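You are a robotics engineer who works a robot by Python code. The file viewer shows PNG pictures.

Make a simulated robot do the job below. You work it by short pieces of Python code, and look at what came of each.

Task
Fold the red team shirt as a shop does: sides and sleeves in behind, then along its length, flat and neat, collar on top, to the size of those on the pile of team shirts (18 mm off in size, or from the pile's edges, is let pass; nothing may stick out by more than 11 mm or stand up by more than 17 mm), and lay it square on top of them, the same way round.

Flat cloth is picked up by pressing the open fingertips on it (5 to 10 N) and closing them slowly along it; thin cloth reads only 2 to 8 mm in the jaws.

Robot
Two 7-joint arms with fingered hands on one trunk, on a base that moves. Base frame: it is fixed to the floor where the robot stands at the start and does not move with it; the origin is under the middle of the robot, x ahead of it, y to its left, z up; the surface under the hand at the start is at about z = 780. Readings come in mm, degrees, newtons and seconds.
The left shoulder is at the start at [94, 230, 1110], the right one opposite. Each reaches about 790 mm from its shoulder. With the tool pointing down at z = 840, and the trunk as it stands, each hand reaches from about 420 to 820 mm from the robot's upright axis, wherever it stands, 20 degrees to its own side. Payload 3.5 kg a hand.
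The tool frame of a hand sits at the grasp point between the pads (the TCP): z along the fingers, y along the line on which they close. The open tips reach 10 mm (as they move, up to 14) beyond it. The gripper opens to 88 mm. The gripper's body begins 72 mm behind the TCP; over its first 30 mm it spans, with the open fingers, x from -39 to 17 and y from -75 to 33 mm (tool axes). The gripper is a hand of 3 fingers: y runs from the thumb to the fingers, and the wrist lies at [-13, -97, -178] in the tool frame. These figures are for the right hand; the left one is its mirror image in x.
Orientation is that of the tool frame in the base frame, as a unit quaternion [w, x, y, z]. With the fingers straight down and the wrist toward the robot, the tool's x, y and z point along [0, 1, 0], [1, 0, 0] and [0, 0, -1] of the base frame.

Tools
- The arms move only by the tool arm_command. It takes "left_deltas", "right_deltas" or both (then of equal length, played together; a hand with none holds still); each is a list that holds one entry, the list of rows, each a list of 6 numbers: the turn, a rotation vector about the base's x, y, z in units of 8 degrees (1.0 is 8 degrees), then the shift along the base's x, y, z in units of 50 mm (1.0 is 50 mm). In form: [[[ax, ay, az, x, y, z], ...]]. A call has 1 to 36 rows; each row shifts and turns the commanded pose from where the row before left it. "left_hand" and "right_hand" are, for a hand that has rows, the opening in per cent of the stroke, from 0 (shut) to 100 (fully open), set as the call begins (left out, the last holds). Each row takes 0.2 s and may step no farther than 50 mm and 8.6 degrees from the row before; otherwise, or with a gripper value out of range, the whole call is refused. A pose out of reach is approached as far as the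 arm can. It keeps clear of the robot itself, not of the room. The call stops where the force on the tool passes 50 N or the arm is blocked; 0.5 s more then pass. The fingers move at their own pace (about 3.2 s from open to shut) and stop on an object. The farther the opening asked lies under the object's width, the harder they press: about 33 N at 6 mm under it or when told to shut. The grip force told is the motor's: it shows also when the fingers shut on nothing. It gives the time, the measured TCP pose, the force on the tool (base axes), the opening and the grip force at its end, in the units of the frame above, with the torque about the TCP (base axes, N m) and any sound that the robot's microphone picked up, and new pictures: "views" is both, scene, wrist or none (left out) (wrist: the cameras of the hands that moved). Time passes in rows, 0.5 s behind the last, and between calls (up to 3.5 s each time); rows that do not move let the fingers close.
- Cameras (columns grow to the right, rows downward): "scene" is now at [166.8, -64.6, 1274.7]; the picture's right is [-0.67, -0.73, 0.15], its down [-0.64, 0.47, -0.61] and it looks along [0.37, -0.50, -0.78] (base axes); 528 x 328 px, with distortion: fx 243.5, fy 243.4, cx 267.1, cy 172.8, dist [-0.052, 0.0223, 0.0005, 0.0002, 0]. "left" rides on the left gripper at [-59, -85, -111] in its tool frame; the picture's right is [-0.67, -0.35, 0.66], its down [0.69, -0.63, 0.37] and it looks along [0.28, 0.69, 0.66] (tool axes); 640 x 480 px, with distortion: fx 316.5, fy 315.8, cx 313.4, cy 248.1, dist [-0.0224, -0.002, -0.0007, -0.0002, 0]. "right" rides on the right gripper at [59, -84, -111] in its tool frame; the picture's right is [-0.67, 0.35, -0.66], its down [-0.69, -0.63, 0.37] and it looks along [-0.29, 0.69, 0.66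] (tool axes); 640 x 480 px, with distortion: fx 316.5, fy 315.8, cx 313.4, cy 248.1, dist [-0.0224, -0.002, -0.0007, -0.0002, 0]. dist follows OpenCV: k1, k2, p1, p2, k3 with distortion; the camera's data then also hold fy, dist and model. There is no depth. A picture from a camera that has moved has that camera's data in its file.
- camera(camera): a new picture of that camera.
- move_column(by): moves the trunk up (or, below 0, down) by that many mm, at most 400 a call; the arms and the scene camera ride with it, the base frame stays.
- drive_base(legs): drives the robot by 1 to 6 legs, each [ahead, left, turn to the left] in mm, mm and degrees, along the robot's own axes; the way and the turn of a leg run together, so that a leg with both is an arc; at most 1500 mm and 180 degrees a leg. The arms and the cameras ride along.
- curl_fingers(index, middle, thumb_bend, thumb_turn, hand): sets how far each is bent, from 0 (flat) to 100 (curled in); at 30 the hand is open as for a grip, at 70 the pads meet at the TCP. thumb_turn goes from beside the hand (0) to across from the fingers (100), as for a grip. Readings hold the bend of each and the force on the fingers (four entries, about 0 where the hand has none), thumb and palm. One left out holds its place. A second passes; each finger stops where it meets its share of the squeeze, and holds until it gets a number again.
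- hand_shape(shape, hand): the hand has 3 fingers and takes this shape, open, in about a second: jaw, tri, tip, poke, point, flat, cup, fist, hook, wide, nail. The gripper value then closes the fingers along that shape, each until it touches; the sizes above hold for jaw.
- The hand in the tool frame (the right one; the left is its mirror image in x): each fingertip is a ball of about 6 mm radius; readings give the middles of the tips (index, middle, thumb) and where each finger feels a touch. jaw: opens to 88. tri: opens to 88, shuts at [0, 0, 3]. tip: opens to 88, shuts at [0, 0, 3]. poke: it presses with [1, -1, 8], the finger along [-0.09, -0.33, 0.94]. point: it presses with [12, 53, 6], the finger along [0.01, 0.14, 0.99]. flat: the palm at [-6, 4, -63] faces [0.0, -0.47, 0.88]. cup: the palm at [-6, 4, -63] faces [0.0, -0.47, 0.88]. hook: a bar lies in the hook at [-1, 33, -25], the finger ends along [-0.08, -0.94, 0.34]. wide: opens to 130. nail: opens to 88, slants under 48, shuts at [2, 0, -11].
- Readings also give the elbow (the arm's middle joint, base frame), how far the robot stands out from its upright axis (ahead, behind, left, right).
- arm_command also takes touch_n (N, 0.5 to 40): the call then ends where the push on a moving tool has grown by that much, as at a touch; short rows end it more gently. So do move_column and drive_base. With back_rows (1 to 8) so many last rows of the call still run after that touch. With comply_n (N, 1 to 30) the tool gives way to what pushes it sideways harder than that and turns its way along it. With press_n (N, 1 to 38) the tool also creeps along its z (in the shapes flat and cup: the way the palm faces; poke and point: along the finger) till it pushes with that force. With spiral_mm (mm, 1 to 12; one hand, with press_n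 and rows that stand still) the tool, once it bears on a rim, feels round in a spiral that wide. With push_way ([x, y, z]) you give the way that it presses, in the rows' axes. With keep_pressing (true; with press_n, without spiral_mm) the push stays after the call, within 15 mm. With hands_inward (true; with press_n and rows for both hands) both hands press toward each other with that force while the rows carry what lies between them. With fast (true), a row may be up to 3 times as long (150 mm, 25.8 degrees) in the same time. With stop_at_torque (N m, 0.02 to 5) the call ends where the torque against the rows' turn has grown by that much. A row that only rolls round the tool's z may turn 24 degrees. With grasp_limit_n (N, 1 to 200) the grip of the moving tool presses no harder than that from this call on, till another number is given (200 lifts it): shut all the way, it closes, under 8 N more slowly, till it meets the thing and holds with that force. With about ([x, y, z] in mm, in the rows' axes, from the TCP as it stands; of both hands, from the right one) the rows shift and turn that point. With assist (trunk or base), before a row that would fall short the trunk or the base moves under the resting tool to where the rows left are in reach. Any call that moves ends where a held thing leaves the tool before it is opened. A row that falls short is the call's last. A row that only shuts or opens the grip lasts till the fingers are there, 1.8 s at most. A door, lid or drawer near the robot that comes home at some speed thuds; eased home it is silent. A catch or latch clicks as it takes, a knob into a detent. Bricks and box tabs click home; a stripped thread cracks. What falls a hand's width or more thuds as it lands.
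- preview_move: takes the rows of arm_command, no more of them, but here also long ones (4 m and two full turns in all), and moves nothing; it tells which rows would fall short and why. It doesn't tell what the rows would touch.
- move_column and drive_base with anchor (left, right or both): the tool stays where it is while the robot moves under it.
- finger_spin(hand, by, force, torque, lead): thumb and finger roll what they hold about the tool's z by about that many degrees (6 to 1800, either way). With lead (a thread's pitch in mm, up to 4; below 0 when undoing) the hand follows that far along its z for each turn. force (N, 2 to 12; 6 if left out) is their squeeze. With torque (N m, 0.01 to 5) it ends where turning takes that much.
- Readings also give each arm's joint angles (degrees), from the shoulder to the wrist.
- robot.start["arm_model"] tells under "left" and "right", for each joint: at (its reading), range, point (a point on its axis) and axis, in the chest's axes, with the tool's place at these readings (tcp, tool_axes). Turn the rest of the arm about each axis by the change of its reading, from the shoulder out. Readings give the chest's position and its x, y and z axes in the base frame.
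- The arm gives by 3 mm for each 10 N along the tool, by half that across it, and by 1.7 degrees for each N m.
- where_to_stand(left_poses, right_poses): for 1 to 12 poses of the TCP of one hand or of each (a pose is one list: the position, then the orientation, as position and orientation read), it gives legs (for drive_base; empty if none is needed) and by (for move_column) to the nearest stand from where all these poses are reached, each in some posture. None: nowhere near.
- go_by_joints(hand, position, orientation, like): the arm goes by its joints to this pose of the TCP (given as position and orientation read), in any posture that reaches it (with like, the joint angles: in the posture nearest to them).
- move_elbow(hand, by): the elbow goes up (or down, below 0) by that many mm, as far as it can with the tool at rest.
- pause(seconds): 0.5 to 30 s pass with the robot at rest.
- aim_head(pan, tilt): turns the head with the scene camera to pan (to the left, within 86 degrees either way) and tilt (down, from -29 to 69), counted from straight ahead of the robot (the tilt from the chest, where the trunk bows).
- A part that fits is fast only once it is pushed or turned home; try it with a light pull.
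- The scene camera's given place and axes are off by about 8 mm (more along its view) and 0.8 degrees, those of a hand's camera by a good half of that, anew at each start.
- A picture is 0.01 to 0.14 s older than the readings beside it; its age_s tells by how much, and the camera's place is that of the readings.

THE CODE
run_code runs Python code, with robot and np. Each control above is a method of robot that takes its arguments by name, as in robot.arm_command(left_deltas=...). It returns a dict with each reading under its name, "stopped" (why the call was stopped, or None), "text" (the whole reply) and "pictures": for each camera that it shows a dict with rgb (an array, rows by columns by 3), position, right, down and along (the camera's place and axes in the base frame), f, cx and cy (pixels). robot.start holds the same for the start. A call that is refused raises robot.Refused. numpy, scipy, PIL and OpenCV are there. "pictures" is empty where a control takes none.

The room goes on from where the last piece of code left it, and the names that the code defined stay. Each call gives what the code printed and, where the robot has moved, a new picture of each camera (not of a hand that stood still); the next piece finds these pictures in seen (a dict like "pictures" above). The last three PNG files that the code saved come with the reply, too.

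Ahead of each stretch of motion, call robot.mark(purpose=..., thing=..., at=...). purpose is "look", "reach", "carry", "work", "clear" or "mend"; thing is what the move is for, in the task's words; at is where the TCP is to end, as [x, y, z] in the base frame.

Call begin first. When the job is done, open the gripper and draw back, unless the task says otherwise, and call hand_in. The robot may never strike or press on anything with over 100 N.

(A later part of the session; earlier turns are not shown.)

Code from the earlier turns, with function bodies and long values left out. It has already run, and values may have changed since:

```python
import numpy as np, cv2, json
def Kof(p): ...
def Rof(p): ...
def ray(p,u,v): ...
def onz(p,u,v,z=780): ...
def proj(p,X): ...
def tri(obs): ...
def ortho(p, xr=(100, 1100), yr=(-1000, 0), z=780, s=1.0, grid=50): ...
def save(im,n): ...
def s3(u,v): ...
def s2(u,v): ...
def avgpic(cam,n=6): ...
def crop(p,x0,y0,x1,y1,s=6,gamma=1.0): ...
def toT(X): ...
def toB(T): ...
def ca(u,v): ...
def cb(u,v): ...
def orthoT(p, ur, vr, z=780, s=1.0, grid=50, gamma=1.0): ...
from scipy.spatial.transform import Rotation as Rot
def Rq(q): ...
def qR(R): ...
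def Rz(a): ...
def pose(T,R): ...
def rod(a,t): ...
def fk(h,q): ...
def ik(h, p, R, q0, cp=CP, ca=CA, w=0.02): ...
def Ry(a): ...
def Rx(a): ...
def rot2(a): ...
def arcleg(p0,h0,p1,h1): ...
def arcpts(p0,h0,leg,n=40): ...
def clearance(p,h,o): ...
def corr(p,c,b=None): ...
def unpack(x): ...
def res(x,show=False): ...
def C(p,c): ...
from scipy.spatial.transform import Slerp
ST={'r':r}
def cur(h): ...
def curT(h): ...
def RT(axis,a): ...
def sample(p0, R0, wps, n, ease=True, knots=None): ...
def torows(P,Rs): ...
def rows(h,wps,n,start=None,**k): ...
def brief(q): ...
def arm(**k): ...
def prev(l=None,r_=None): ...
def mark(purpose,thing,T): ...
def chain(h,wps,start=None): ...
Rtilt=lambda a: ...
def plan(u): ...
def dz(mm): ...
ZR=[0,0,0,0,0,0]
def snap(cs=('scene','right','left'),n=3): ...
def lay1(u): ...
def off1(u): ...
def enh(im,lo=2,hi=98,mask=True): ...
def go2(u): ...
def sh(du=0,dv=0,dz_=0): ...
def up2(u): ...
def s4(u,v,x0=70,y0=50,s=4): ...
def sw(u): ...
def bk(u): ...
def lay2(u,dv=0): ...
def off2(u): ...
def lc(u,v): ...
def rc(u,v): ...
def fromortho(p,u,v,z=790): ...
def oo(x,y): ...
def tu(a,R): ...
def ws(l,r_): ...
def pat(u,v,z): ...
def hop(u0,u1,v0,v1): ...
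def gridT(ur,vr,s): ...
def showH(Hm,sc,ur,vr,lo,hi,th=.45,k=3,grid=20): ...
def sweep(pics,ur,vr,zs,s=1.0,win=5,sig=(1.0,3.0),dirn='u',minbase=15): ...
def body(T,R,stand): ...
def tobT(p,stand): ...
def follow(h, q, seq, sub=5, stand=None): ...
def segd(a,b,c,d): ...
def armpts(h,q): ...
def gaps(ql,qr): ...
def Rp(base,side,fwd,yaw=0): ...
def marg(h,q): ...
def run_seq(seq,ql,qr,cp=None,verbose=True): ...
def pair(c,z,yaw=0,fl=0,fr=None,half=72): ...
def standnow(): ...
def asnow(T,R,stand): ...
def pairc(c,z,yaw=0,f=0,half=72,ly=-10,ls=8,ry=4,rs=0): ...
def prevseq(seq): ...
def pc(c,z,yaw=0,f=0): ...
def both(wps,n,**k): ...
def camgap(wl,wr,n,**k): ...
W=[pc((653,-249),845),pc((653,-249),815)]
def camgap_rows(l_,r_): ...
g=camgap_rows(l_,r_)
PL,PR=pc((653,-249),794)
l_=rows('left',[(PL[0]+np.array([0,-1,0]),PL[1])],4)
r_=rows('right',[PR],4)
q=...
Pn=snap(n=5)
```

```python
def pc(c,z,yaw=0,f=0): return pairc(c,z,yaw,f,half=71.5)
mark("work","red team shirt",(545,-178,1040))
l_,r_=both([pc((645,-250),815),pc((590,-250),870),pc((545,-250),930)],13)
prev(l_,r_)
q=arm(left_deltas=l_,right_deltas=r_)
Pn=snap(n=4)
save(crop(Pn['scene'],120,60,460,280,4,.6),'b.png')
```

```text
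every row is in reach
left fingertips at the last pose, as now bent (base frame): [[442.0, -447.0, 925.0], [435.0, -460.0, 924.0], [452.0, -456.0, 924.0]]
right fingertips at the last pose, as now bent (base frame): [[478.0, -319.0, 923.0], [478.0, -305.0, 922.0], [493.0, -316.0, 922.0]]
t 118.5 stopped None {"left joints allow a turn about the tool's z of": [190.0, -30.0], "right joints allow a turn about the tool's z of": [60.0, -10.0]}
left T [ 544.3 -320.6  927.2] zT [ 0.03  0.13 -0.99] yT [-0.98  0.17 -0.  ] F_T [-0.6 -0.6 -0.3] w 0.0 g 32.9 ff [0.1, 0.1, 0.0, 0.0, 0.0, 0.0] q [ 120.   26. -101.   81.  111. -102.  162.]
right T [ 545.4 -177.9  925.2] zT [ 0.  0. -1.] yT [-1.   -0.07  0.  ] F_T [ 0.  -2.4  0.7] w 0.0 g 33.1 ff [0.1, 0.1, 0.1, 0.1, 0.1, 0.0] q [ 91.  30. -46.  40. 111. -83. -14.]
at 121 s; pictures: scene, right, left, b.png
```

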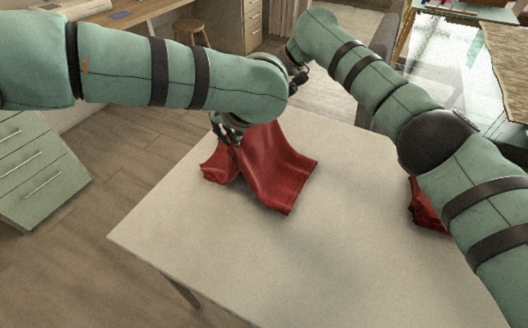

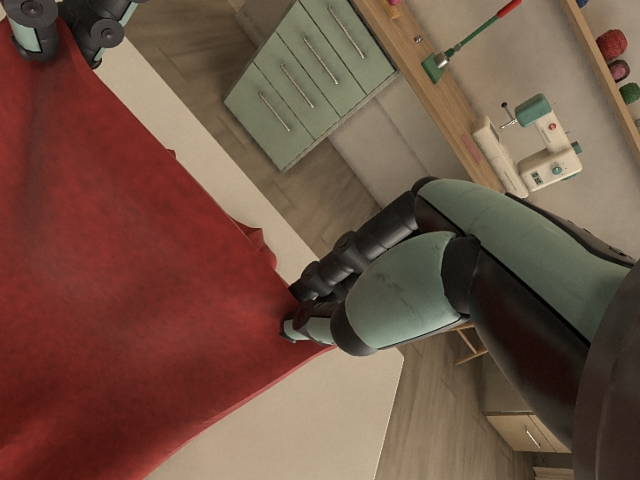

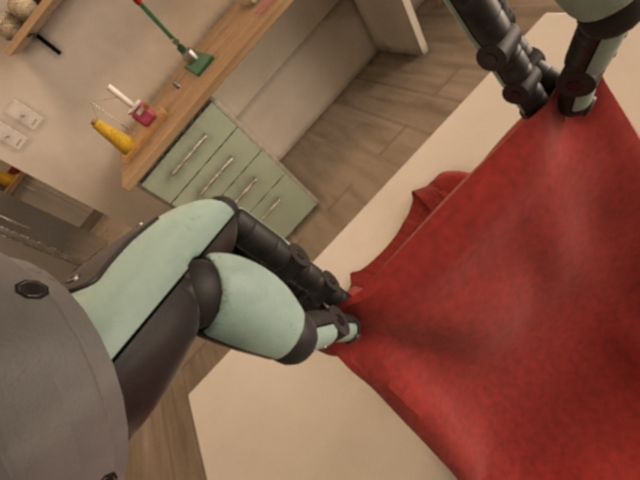

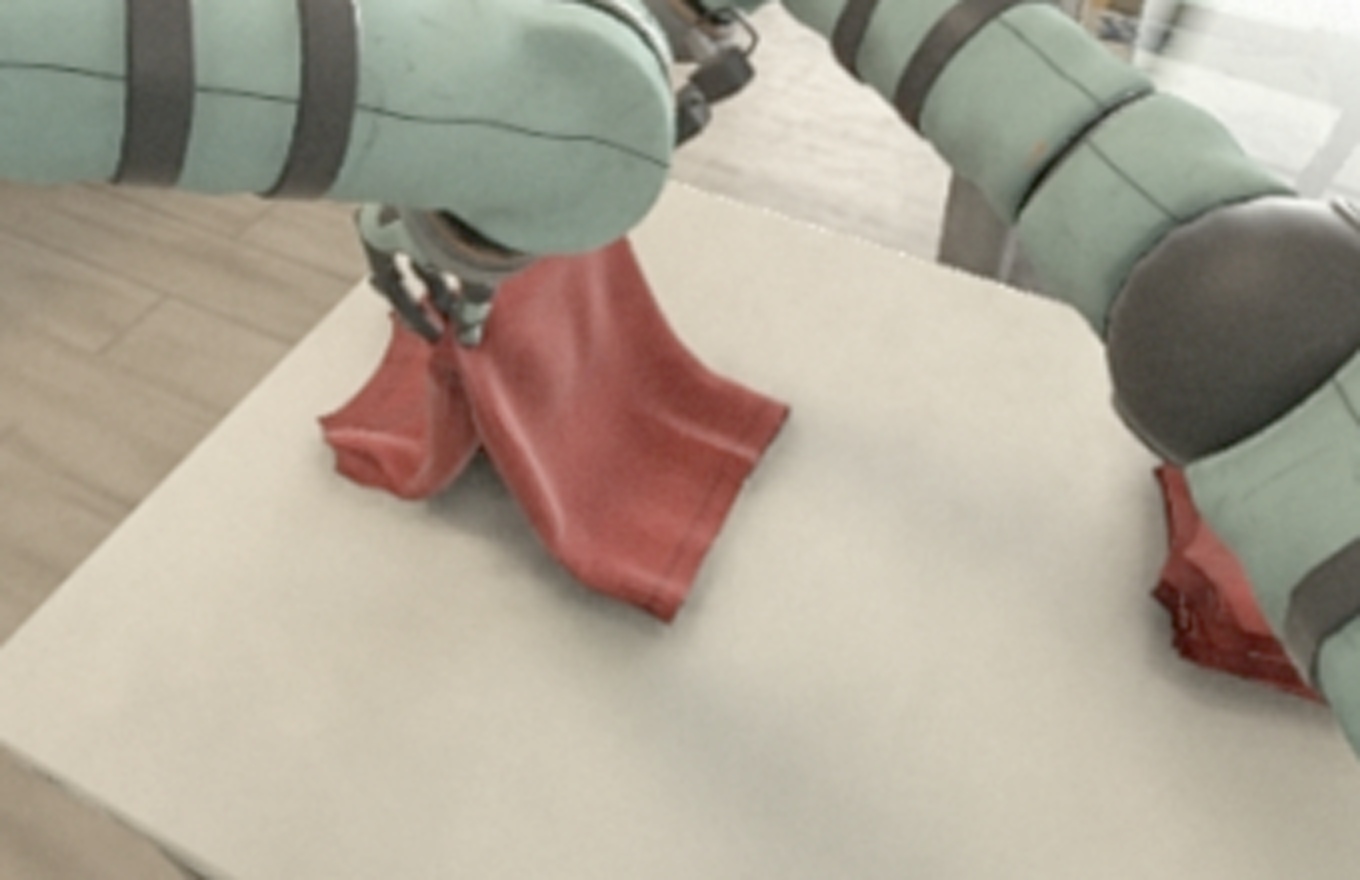

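```python
l_,r_=both([pc((548,-250),1000),pc((580,-260),1060)],10)
prev(l_,r_)
q=arm(left_deltas=l_,right_deltas=r_)
Pn=snap(n=4)
save(crop(Pn['scene'],140,20,400,240,5,.55),'b.png')
```

```text
every row is in reach
left fingertips at the last pose, as now bent (base frame): [[474.0, -467.0, 1056.0], [467.0, -479.0, 1055.0], [483.0, -476.0, 1057.0]]
right fingertips at the last pose, as now bent (base frame): [[508.0, -338.0, 1057.0], [509.0, -324.0, 1057.0], [523.0, -335.0, 1057.0]]
t 127.0 stopped None {"left joints allow a turn about the tool's z of": [190.0, -30.0], "right joints allow a turn about the tool's z of": [60.0, -10.0]}
left T [ 579.6 -331.3 1060. ] zT [ 0.02  0.14 -0.99] yT [-0.99  0.17  0.  ] F_T [ 0.3  0.5 -0.7] w 0.0 g 32.9 ff [0.1, 0.0, 0.0, 0.0, 0.0, 0.0] q [ 136.   27.  -97.   78.  129. -113.  160.]
right T [ 580.6 -188.4 1060.1] zT [ 0. -0. -1.] yT [-1.   -0.07 -0.  ] F_T [-0.2 -2.8  1.3] w 0.0 g 32.5 ff [0.0, 0.1, 0.0, 0.0, 0.0, 0.0] q [101.  39. -45.  49. 122. -98.   0.]
at 129 s; pictures: scene, right, left, b.png
```

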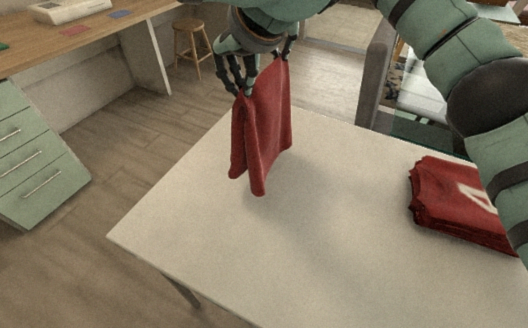

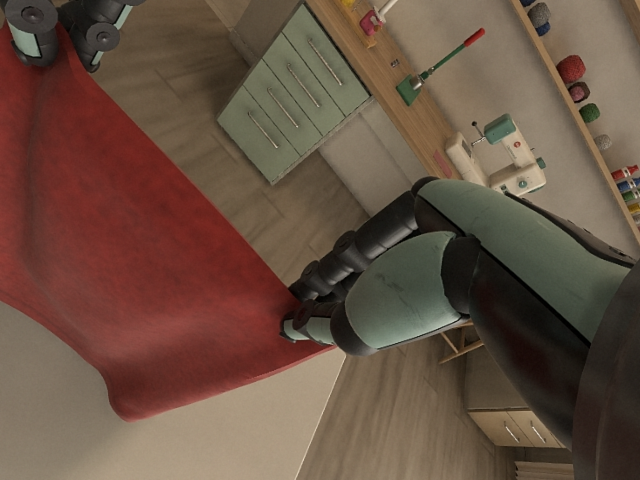

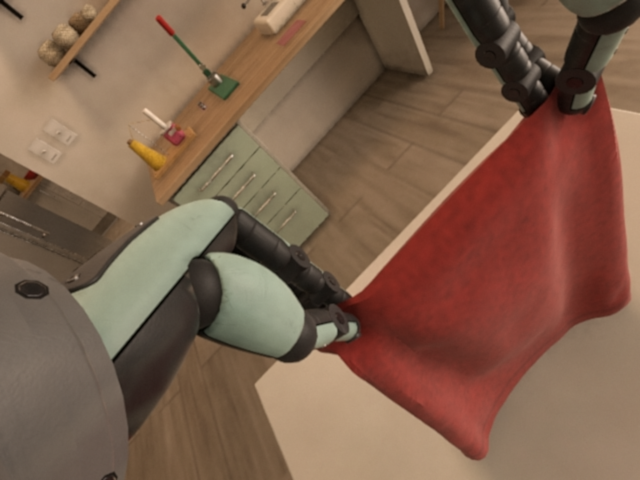

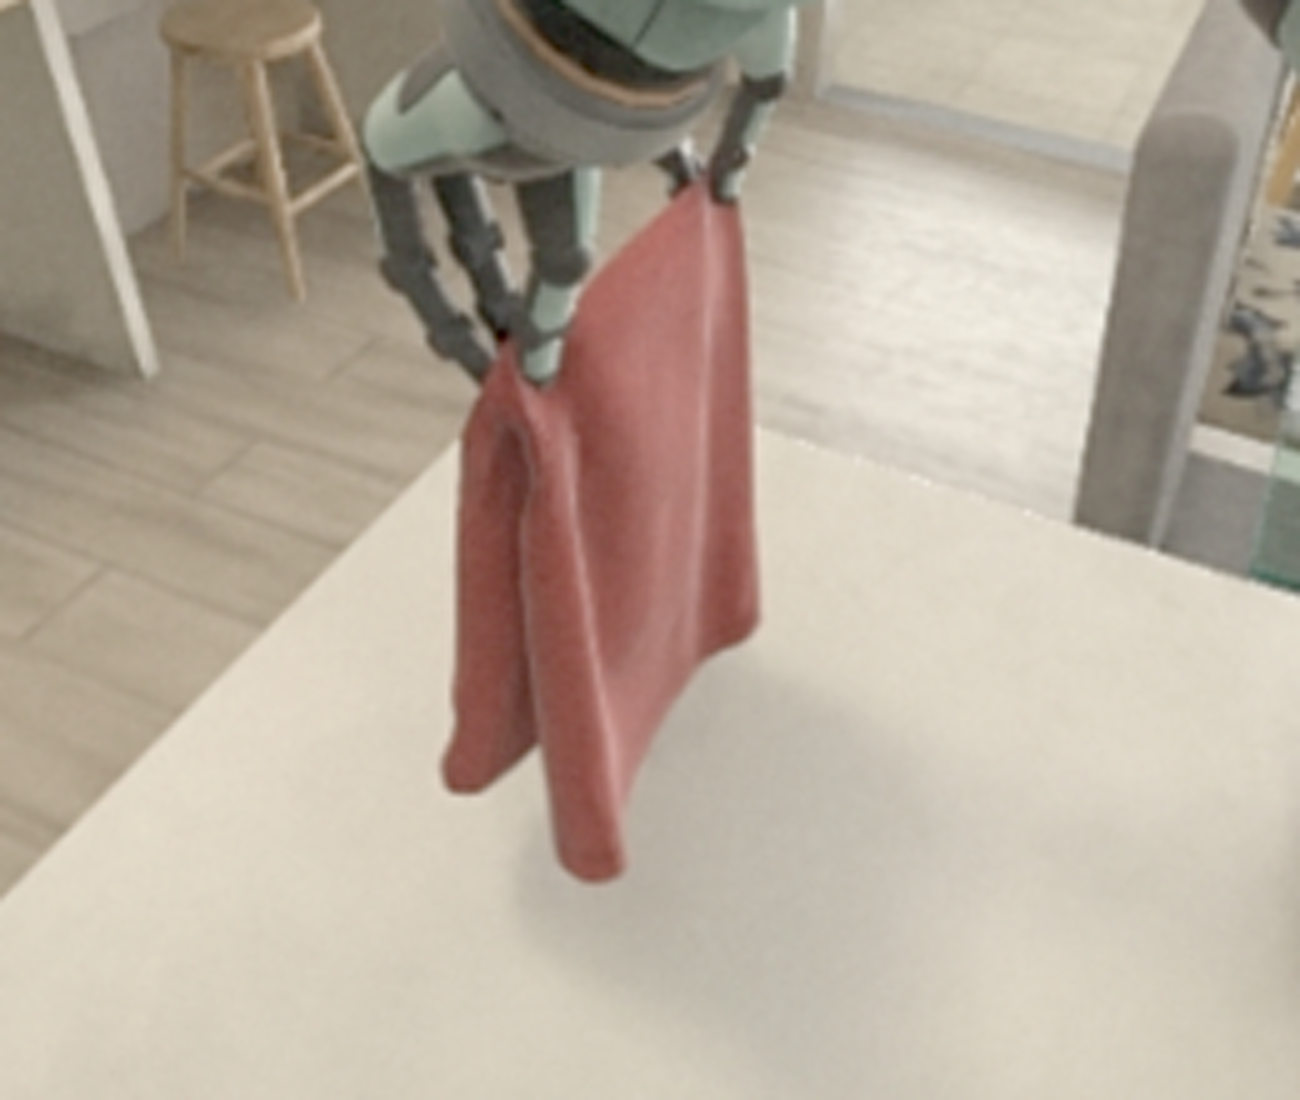

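```python
D=(1625,-280,172)
cl,cr=pc((1060,-190),1105,5,6)
cl,cr=asnow(*cl,D),asnow(*cr,D);print(cl[0].round(0),cr[0].round(0))
def rigid_rows(tl,tr,n):
    # move both hands as one rigid pair: interpolate the mid point and the pair's heading
    (pl,Rl),(pr,Rr)=cur('left'),cur('right');pl,pr=toT(pl),toT(pr)
    wl=[];wr=[]
    for t in np.linspace(0,1,7)[1:]:
        m=(pl+pr)/2*(1-t)+(tl[0]+tr[0])/2*t;d0=(pr-pl)/2;d1=(tr[0]-tl[0])/2
        a0,a1=np.arctan2(d0[1],d0[0]),np.arctan2(d1[1],d1[0]);a=a0+(a1-a0)*t;L_=np.linalg.norm(d0[:2])*(1-t)+np.linalg.norm(d1[:2])*t
        d=np.array([np.cos(a)*L_,np.sin(a)*L_,d0[2]*(1-t)+d1[2]*t])
        wl.append((m-d,Slerp([0,1],Rot.from_matrix([Rl,tl[1]]))(t).as_matrix()));wr.append((m+d,Slerp([0,1],Rot.from_matrix([Rr,tr[1]]))(t).as_matrix()))
    k=np.linspace(0,1,7);return rows('left',wl,n,knots=k),rows('right',wr,n,knots=k)
l_,r_=rigid_rows(cl,cr,11);prev(l_,r_);print(camgap_rows(l_,r_))
s=standnow()
way=[(s[0],s[1],s[2]),(1330,-945,130),(1690,-590,160),D]
legs=[arcleg(np.array(a[:2]),a[2],b[:2],b[2]) for a,b in zip(way,way[1:])]
def dtab(p): return np.linalg.norm(np.maximum(np.abs(p-np.array([836,-262]))-np.array([469,318]),0))
for a,l in zip(way,legs):
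    pts_=arcpts(a[:2],a[2],l);print(np.round(l),min(clearance(p,h,o)-20 for p,h in pts_ for o in[(1285,-550),(1285,36),(1750,100)]),min(dtab(p) for p,h in pts_),pts_[-1])
```

```text
[ 508. -383. 1105.] [ 607. -279. 1105.]
every row is in reach
left fingertips at the last pose, as now bent (base frame): [[395.0, -498.0, 1102.0], [383.0, -503.0, 1101.0], [396.0, -512.0, 1101.0]]
right fingertips at the last pose, as now bent (base frame): [[507.0, -429.0, 1102.0], [517.0, -420.0, 1102.0], [520.0, -437.0, 1100.0]]
[63. 63. 63. 63. 63. 63. 63. 63. 63. 63. 63.]
[-384. -293.    6.] 24.637994038142466 236.8669112955696 (array([1330.00015095, -945.00004291]), 130.0)
[ -92. -503.   30.] 75.07112036426594 310.5968227141601 (array([1690.00257022, -589.99746548]), 160.0)
[ 138. -286.   12.] 73.6981634037038 319.9999257494446 (array([1624.99992575, -279.99964588]), 172.0)
at 133 s; pictures: scene
```

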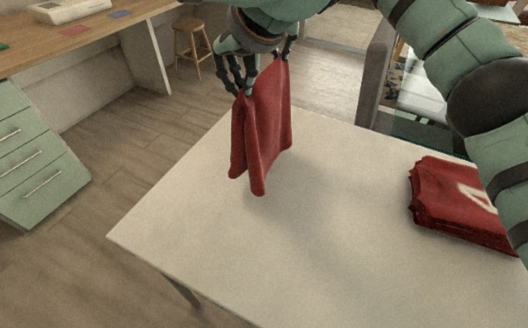

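```python
way=[(s[0],s[1],s[2]),(1270,-1050,128),(1710,-620,160),D]
legs=[arcleg(np.array(a[:2]),a[2],b[:2],b[2]) for a,b in zip(way,way[1:])]
ok=True
for a,l in zip(way,legs):
    pts_=arcpts(a[:2],a[2],l);c=min(clearance(p,h,o)-20 for p,h in pts_ for o in[(1285,-550),(1285,36),(1750,100)]);ok&=c>65;print(np.round(l),c,min(dtab(p) for p,h in pts_))
if ok:
    mark("carry","red team shirt",(1055,-120,1105))
    q=arm(left_deltas=l_,right_deltas=r_)
    q=robot.drive_base(legs=legs[:2]);ST['r']=q;brief(q);print(standnow())
    Pn=snap(n=3)
    save(crop(Pn['scene'],0,0,528,328,3,.7),'b.png')
```

```text
[-429. -190.    4.] 95.61461795043905 239.23858166073467
[-105. -614.   32.] 117.80143236114736 353.5472996042596
[ 165. -310.   12.] 73.69813264731857 319.9999029031201
t 136.6 stopped None {"left joints allow a turn about the tool's z of": [130.0, -80.0], "right joints allow a turn about the tool's z of": [100.0, -100.0]}
left T [ 509.2 -383.5 1104.8] zT [ 0.04  0.15 -0.99] yT [-0.59  0.8   0.1 ] F_T [-0.1  1.8 -0.3] w 0.0 g 32.6 ff [0.0, 0.0, 0.0, 0.0, 0.0, 0.0] q [122.  57. -78. 105. 105. -94. 111.]
right T [ 605.8 -278.2 1104.8] zT [-0.08  0.07 -0.99] yT [-0.77  0.63  0.11] F_T [-0.5 -3.5  1. ] w 0.0 g 32.8 ff [0.0, 0.0, 0.0, 0.1, 0.0, 0.0] q [107.  56. -59.  97. 102. -95.  78.]
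t 143.0 stopped None {}
left T [1161.2 -485.9 1105. ] zT [-0.06  0.15 -0.99] yT [-0.95  0.3   0.1 ] F_T [ 0.2 -0.3  0.1] w 0.0 g 33.3 ff [0.0, 0.0, 0.0, 0.0, 0.1, 0.1] q [122.  57. -78. 105. 105. -94. 111.]
right T [1176.7 -343.9 1104.9] zT [-0.11  0.01 -0.99] yT [-0.99  0.05  0.11] F_T [ 1.4 -1.9  1.2] w 0.0 g 33.0 ff [0.0, 0.0, 0.0, 0.1, 0.0, 0.0] q [107.  56. -59.  97. 102. -95.  78.]
(np.float64(1705.0230119693656), np.float64(-625.0270543383804), 160.1)
at 145 s; pictures: scene, right, left, b.png
```

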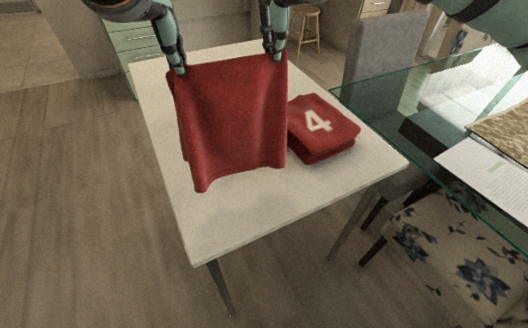

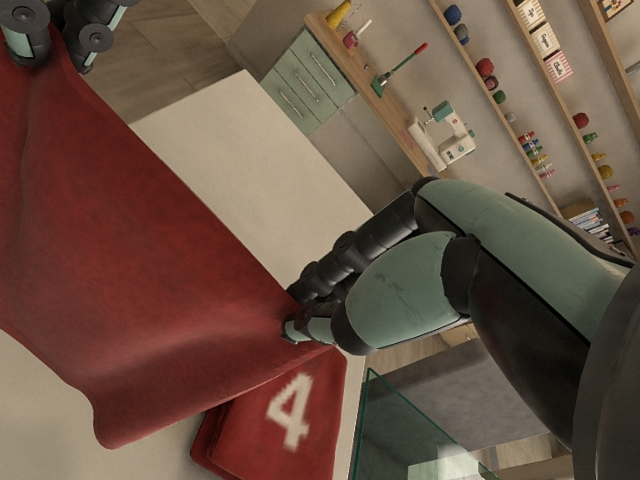

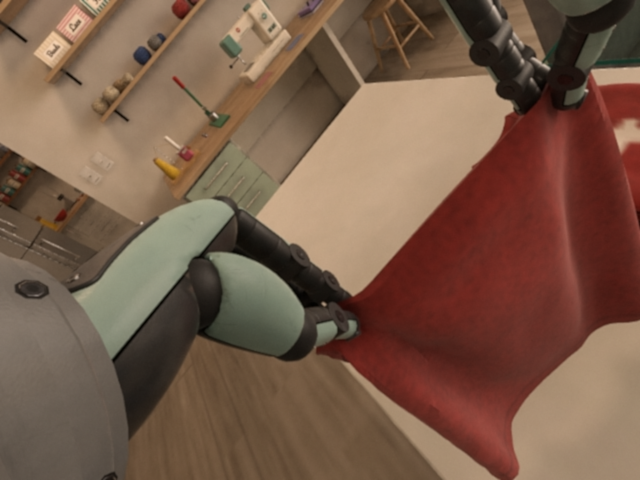

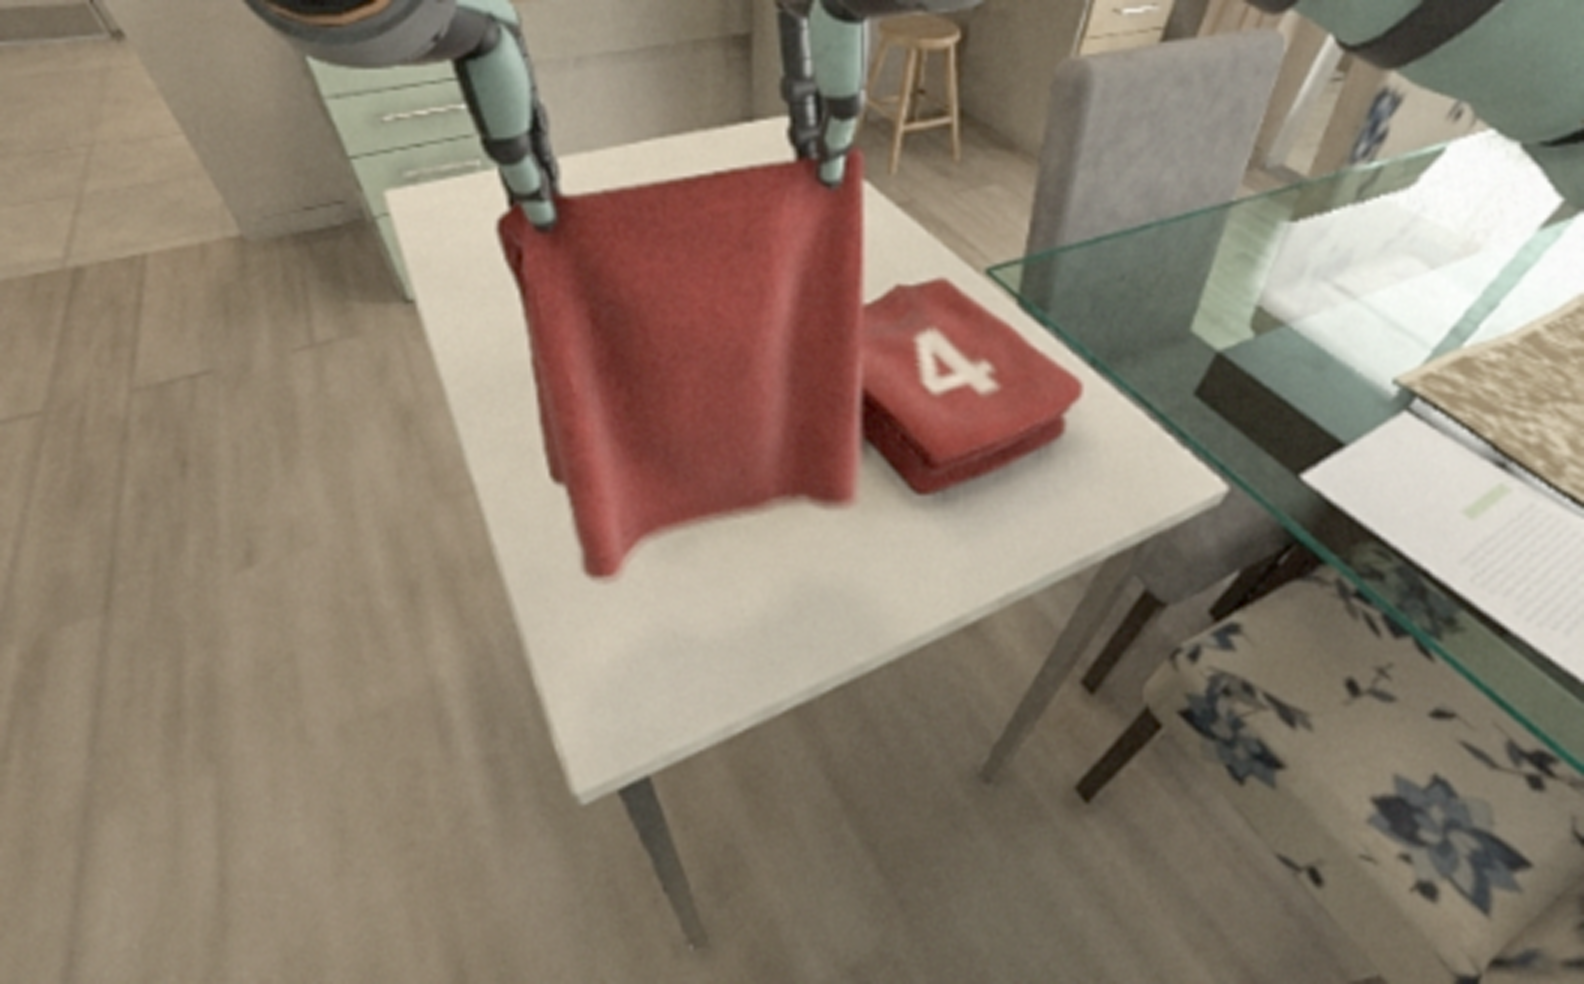

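```python
p=Pn['scene']
for n,(u,v,z) in dict(chairleg=(1085,798,0),seat1=(1143,692,430),seat2=(1400,980,430),tlegL=(988,780,0),tlegR=(697,948,0),tFL=(1228,488,779),tFR=(580,797,779),glass=(1584,770,763)).items(): print(n,toT(onz(p,*s3(u,v),z)).round(0))
for D in [(1625,-290,172),(1640,-290,170),(1610,-300,170)]:
    print(D);prevseq([('pre',D,*pc((905,-153),1100,5,10)),('pre',D,*pc((895,-154),1040,5,12)),('mid',D,*pc((1050,-142),1000,5,18)),('mid',D,*pc((1120,-135),920,5,22)),('end',D,*pc((1170,-131),862,5,30)),('off',D,*pc((1192,-131),890,5,28)),('off',D,*pc((1190,-131),930,5,15))])
save(orthoT(p,(900,1330),(-330,80),z=836,s=2.4,grid=20,gamma=.6),'b.png')
```

```text
chairleg [1384.  145.    0.]
seat1 [1359.   76.  430.]
seat2 [1726.   80.  430.]
tlegL [1277.   11.    0.]
tlegR [1283. -549.    0.]
tFL [1304.   53.  779.]
tFR [1306. -576.  779.]
glass [1624.   90.  763.]
(1625, -290, 172)
    every row is in reach
(1640, -290, 170)
    every row is in reach
(1610, -300, 170)
    right hand would fall short: row 6 (row 6: joint 4 at its end (1 is at the shoulder); short by 9.0 mm and 0.0 degrees; another posture of the arm reaches the last pose; w
at 145 s; pictures: scene, b.png
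```

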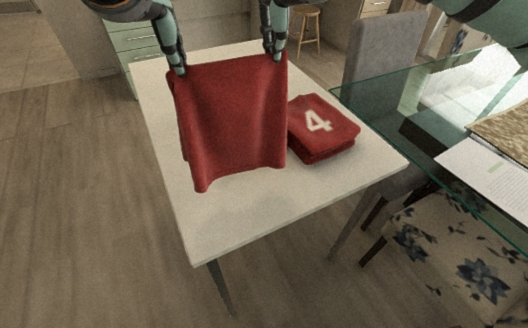

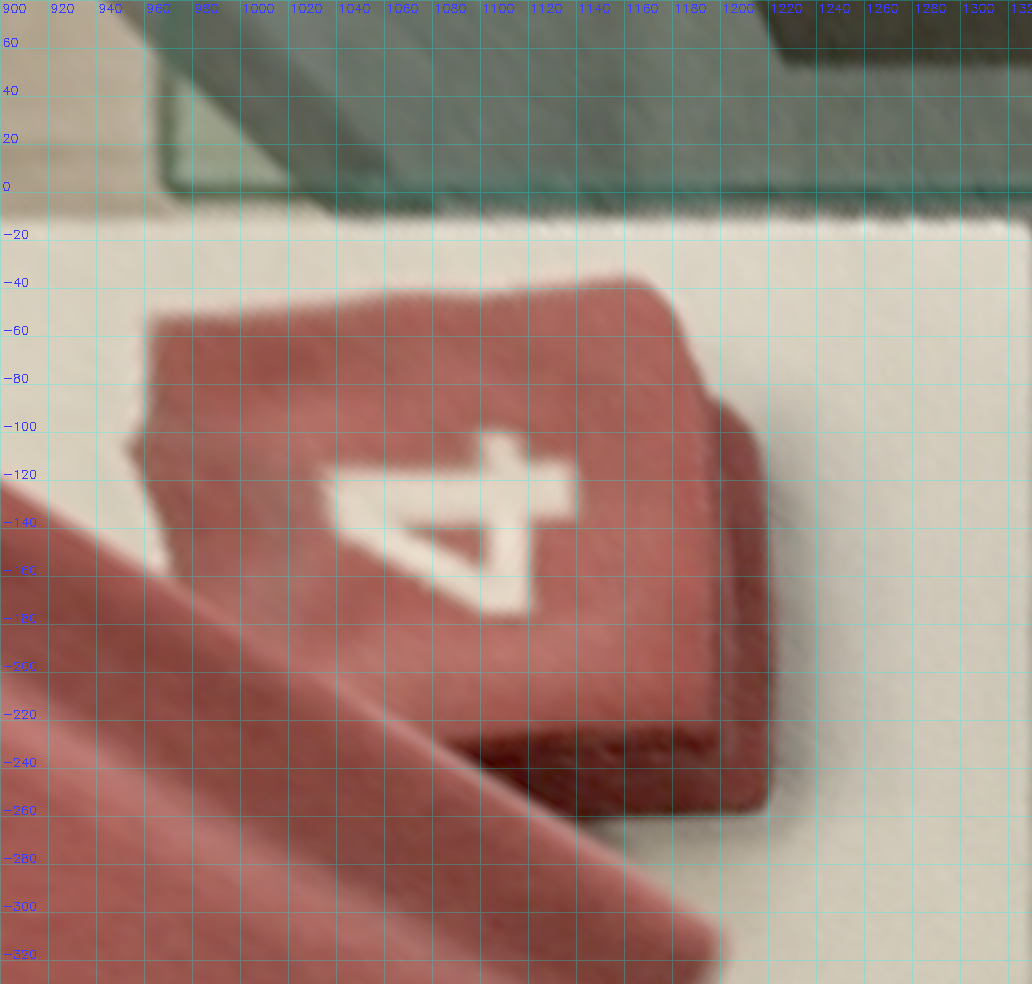

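```python
s=standnow();D=(1638,-305,170)
prevseq([('pre',D,*pc((905,-153),1100,5,10)),('pre',D,*pc((895,-154),1040,5,12)),('end',D,*pc((1170,-131),862,5,30)),('off',D,*pc((1192,-131),890,5,28))])
q=robot.drive_base(legs=[arcleg(np.array(s[:2]),s[2],D[:2],D[2])]);ST['r']=q;brief(q);print(standnow())
Pn=snap(n=5);P11=Pn
save(crop(Pn['scene'],100,0,430,260,4,.6),'b.png')
```

```text
every row is in reach
t 147.2 stopped None {}
left T [1077.8 -259.7 1104.1] zT [-0.08  0.13 -0.99] yT [-0.99  0.13  0.1 ] F_T [ 0.6 -0.4 -1. ] w 0.0 g 33.1 ff [0.0, 0.0, 0.0, 0.0, 0.0, 0.1] q [122.  57. -78. 105. 105. -94. 111.]
right T [1068.7 -117.3 1104. ] zT [-0.11 -0.01 -0.99] yT [-0.99 -0.12  0.11] F_T [ 1.6 -1.4  0.3] w 0.0 g 32.9 ff [0.1, 0.0, 0.1, 0.2, 0.0, 0.1] q [107.  56. -59.  97. 102. -95.  78.]
(np.float64(1637.8489633357076), np.float64(-306.081530478642), 169.6)
at 149 s; pictures: scene, right, left, b.png
```

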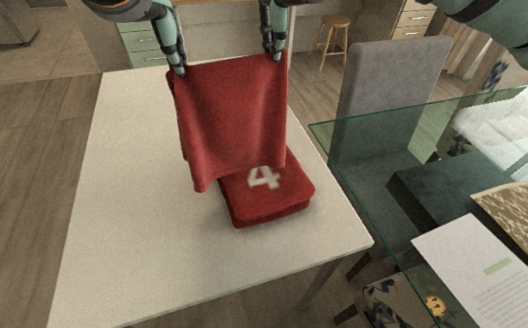

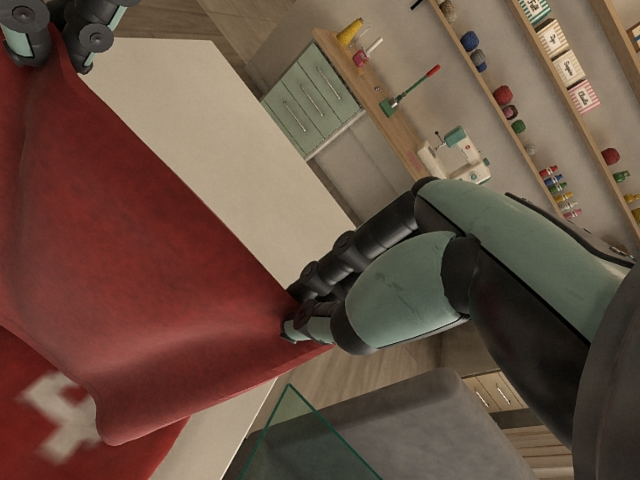

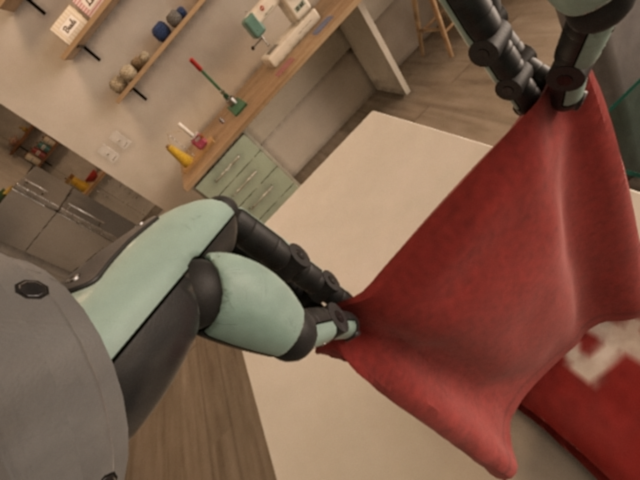

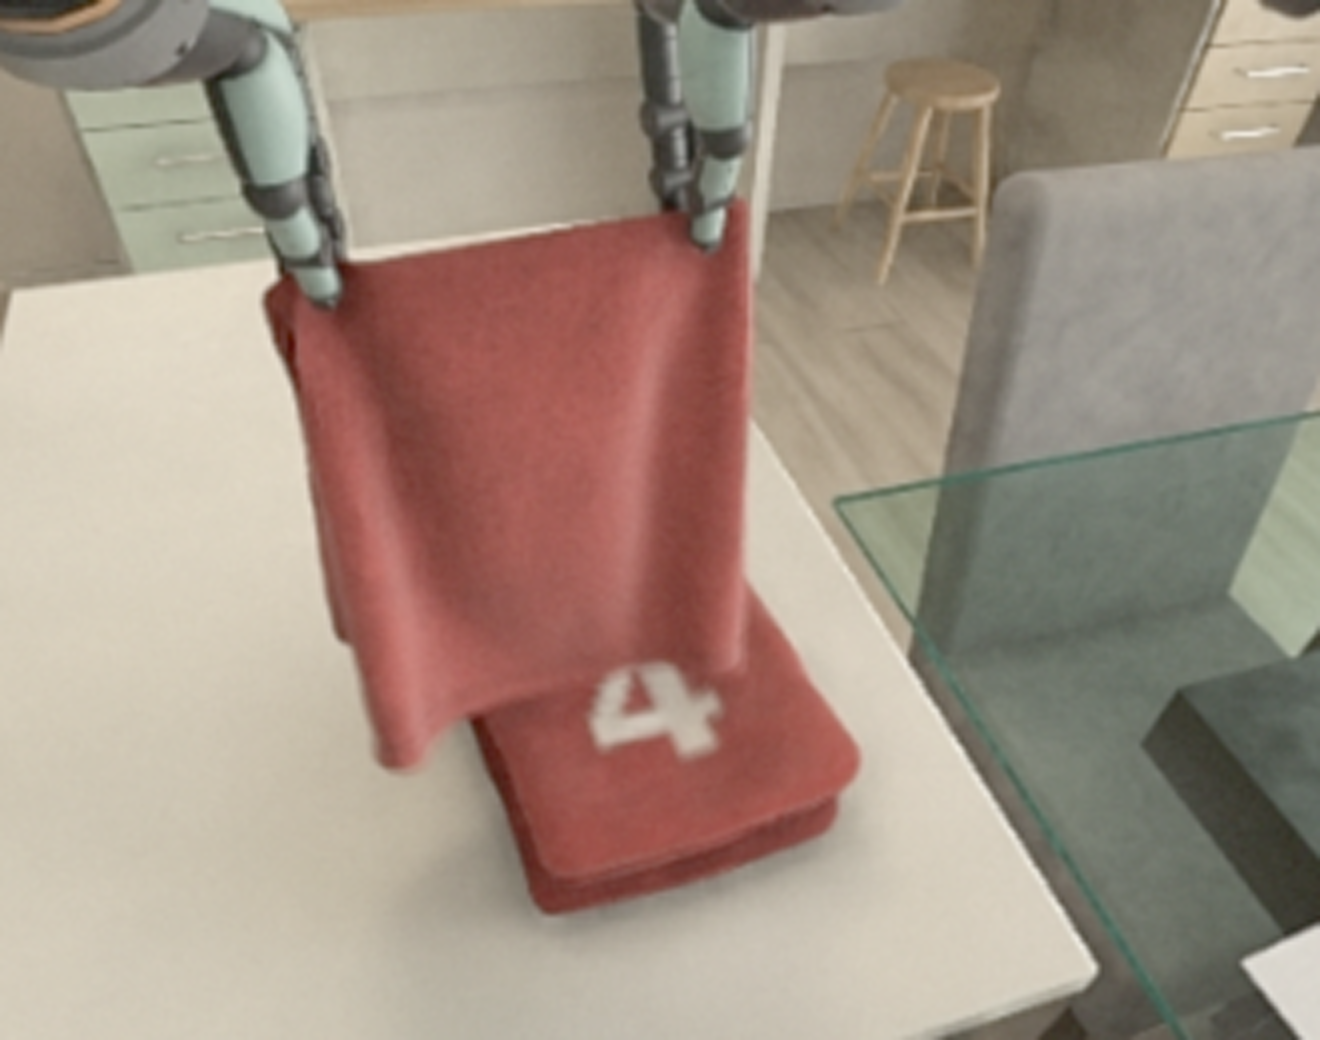

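```python
f4=lambda u,v:(100+(u+.5)/4-.5,(v+.5)/4-.5)
for n,o in {'hemNear':[(Pn['scene'],*f4(402,772)),(Pn['left'],510,479)],'hemFar':[(Pn['scene'],*f4(733,673)),(Pn['right'],108,447)],'topNear':[(Pn['scene'],*f4(264,298)),(Pn['left'],317,351)],'topFar':[(Pn['scene'],*f4(745,200)),(Pn['left'],590,72)],'hemridge':[(Pn['left'],603,324),(Pn['right'],91,393)]}.items():
    X,e=tri(o);print(n,toT(X).round(1),e)
print(curT('left'),curT('right'))
```

```text
hemNear [1143.6 -276.8  885.5] [0.6, 0.6]
hemFar [1113.3  -92.9  865.1] [1.0, 1.0]
topNear [1091.1 -280.6 1100.6] [0.0, 0.0]
topFar [1091.1 -105.8 1111.9] [4.4, 4.4]
hemridge [1105.8 -137.1  899.9] [4.0, 4.0]
[1077.79530268 -259.69891321 1104.1       ] [1068.74072725 -117.29099678 1104.        ]
at 149 s; pictures: none, as the robot has not moved
```

```python
def line(u,z,f): return pc((u,-140+(u-1080)*0.0875),z,5,f)
W=[line(905,1100,14),line(872,1075,17),line(868,1036,18)]
l_,r_=both(W,14);prev(l_,r_);print(camgap_rows(l_,r_))
t=robot.preview_move(left_deltas=[l_],right_deltas=[r_])['text']
if 'every row' in t:
    mark("carry","red team shirt",tuple(line(1168,859,30)[1][0]))
    q=arm(left_deltas=l_,right_deltas=r_)
    Pn=snap(n=5);P12=Pn
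    save(crop(Pn['scene'],160,10,400,240,5,.55),'b.png')
```

```text
every row is in reach
left fingertips at the last pose, as now bent (base frame): [[782.0, -445.0, 1034.0], [779.0, -460.0, 1033.0], [791.0, -454.0, 1031.0]]
right fingertips at the last pose, as now bent (base frame): [[807.0, -317.0, 1033.0], [806.0, -302.0, 1034.0], [820.0, -312.0, 1029.0]]
[64. 64. 64. 63. 63. 63. 63. 63. 63. 63. 63. 63. 63. 63.]
t 152.2 stopped None {"left joints allow a turn about the tool's z of": [60.0, -40.0], "right joints allow a turn about the tool's z of": [40.0, -10.0]}
left T [ 874.1 -231.  1036.3] zT [-0.29  0.12 -0.95] yT [-0.95  0.09  0.3 ] F_T [0.4 0.4 0.7] w 0.0 g 32.8 ff [0.1, 0.0, 0.0, 0.0, 0.0, 0.1] q [110.  36. -79.  59.  75. -68.  83.]
right T [ 860.9  -89.2 1036.9] zT [-0.31 -0.02 -0.95] yT [-0.94 -0.15  0.31] F_T [ 2.   0.3 -0.4] w 0.0 g 33.2 ff [0.0, 0.0, 0.0, 0.0, 0.1, 0.0] q [103.  27. -54.  36.  80. -57.  27.]
at 153 s; pictures: scene, right, left, b.png
```

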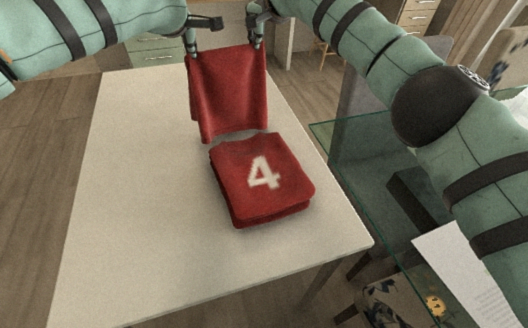

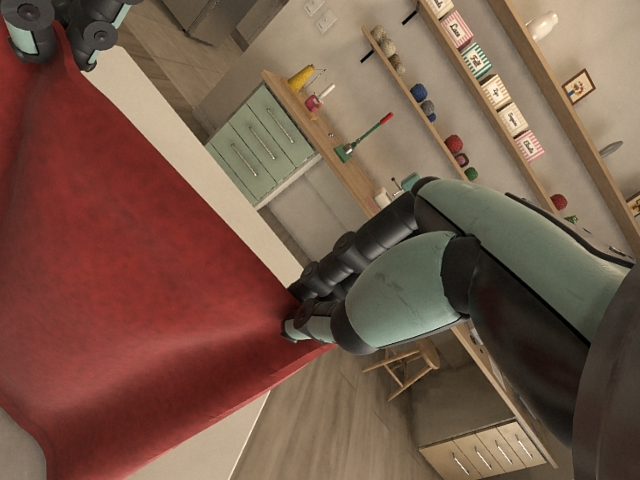

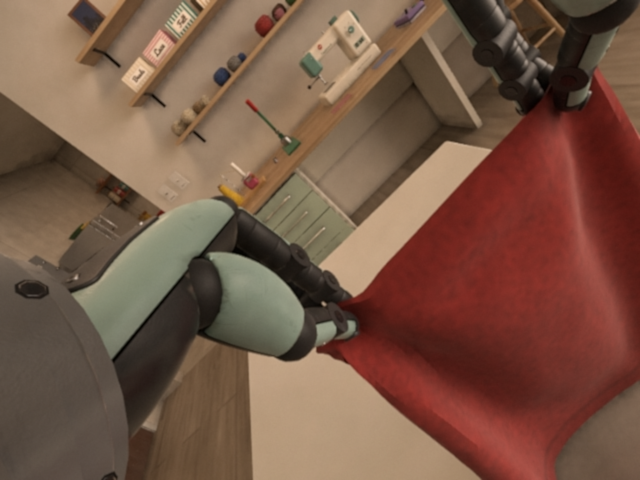

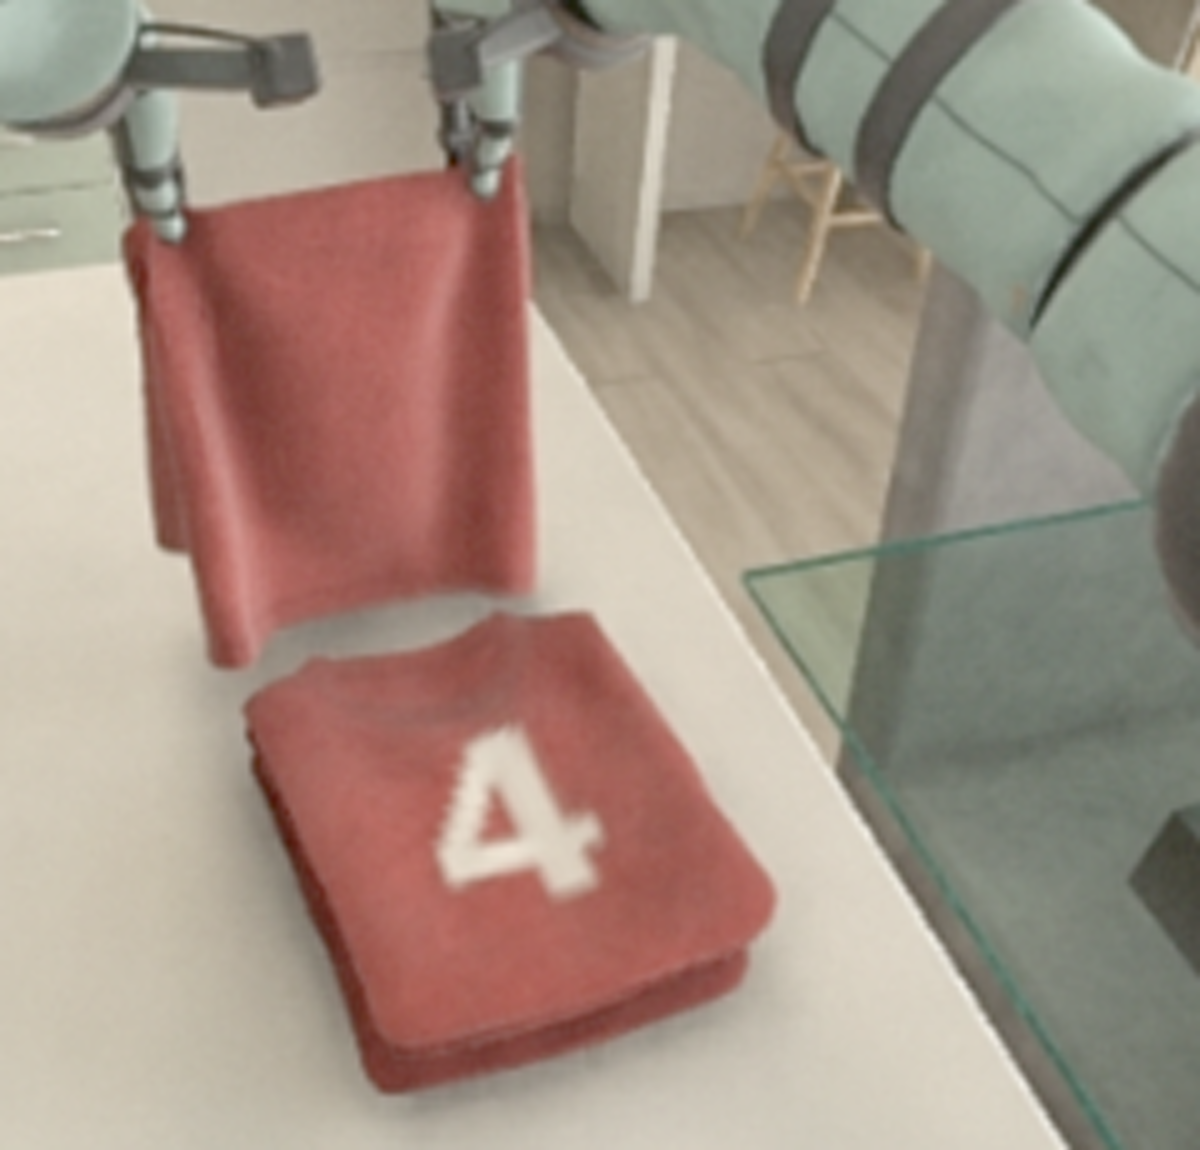

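```python
W=[line(950,1034,18),line(995,1022,19),line(1035,985,20)]
l_,r_=both(W,12)
q=arm(left_deltas=l_,right_deltas=r_)
Pn=snap(n=4);P13=Pn
save(crop(Pn['scene'],130,30,390,260,5,.55),'b.png')
```

```text
t 156.2 stopped None {"left joints allow a turn about the tool's z of": [60.0, -40.0], "right joints allow a turn about the tool's z of": [70.0, -270.0]}
left T [1042.3 -214.5  985.3] zT [-0.33  0.1  -0.94] yT [-0.94  0.09  0.34] F_T [-0.9 -0.4  1.5] w 0.0 g 33.0 ff [0.0, 0.0, 0.0, 0.0, 0.0, 0.1] q [110.  44. -86. 106.  72. -95. 129.]
right T [1030.7  -72.2  984.5] zT [-0.34 -0.03 -0.94] yT [-0.93 -0.15  0.34] F_T [ 1.  -1.2  2.3] w 0.0 g 32.8 ff [0.1, 0.1, 0.0, 0.1, 0.0, 0.0] q [ 83.  60. -57. 106.  64. -70.  73.]
at 157 s; pictures: scene, right, left, b.png
```

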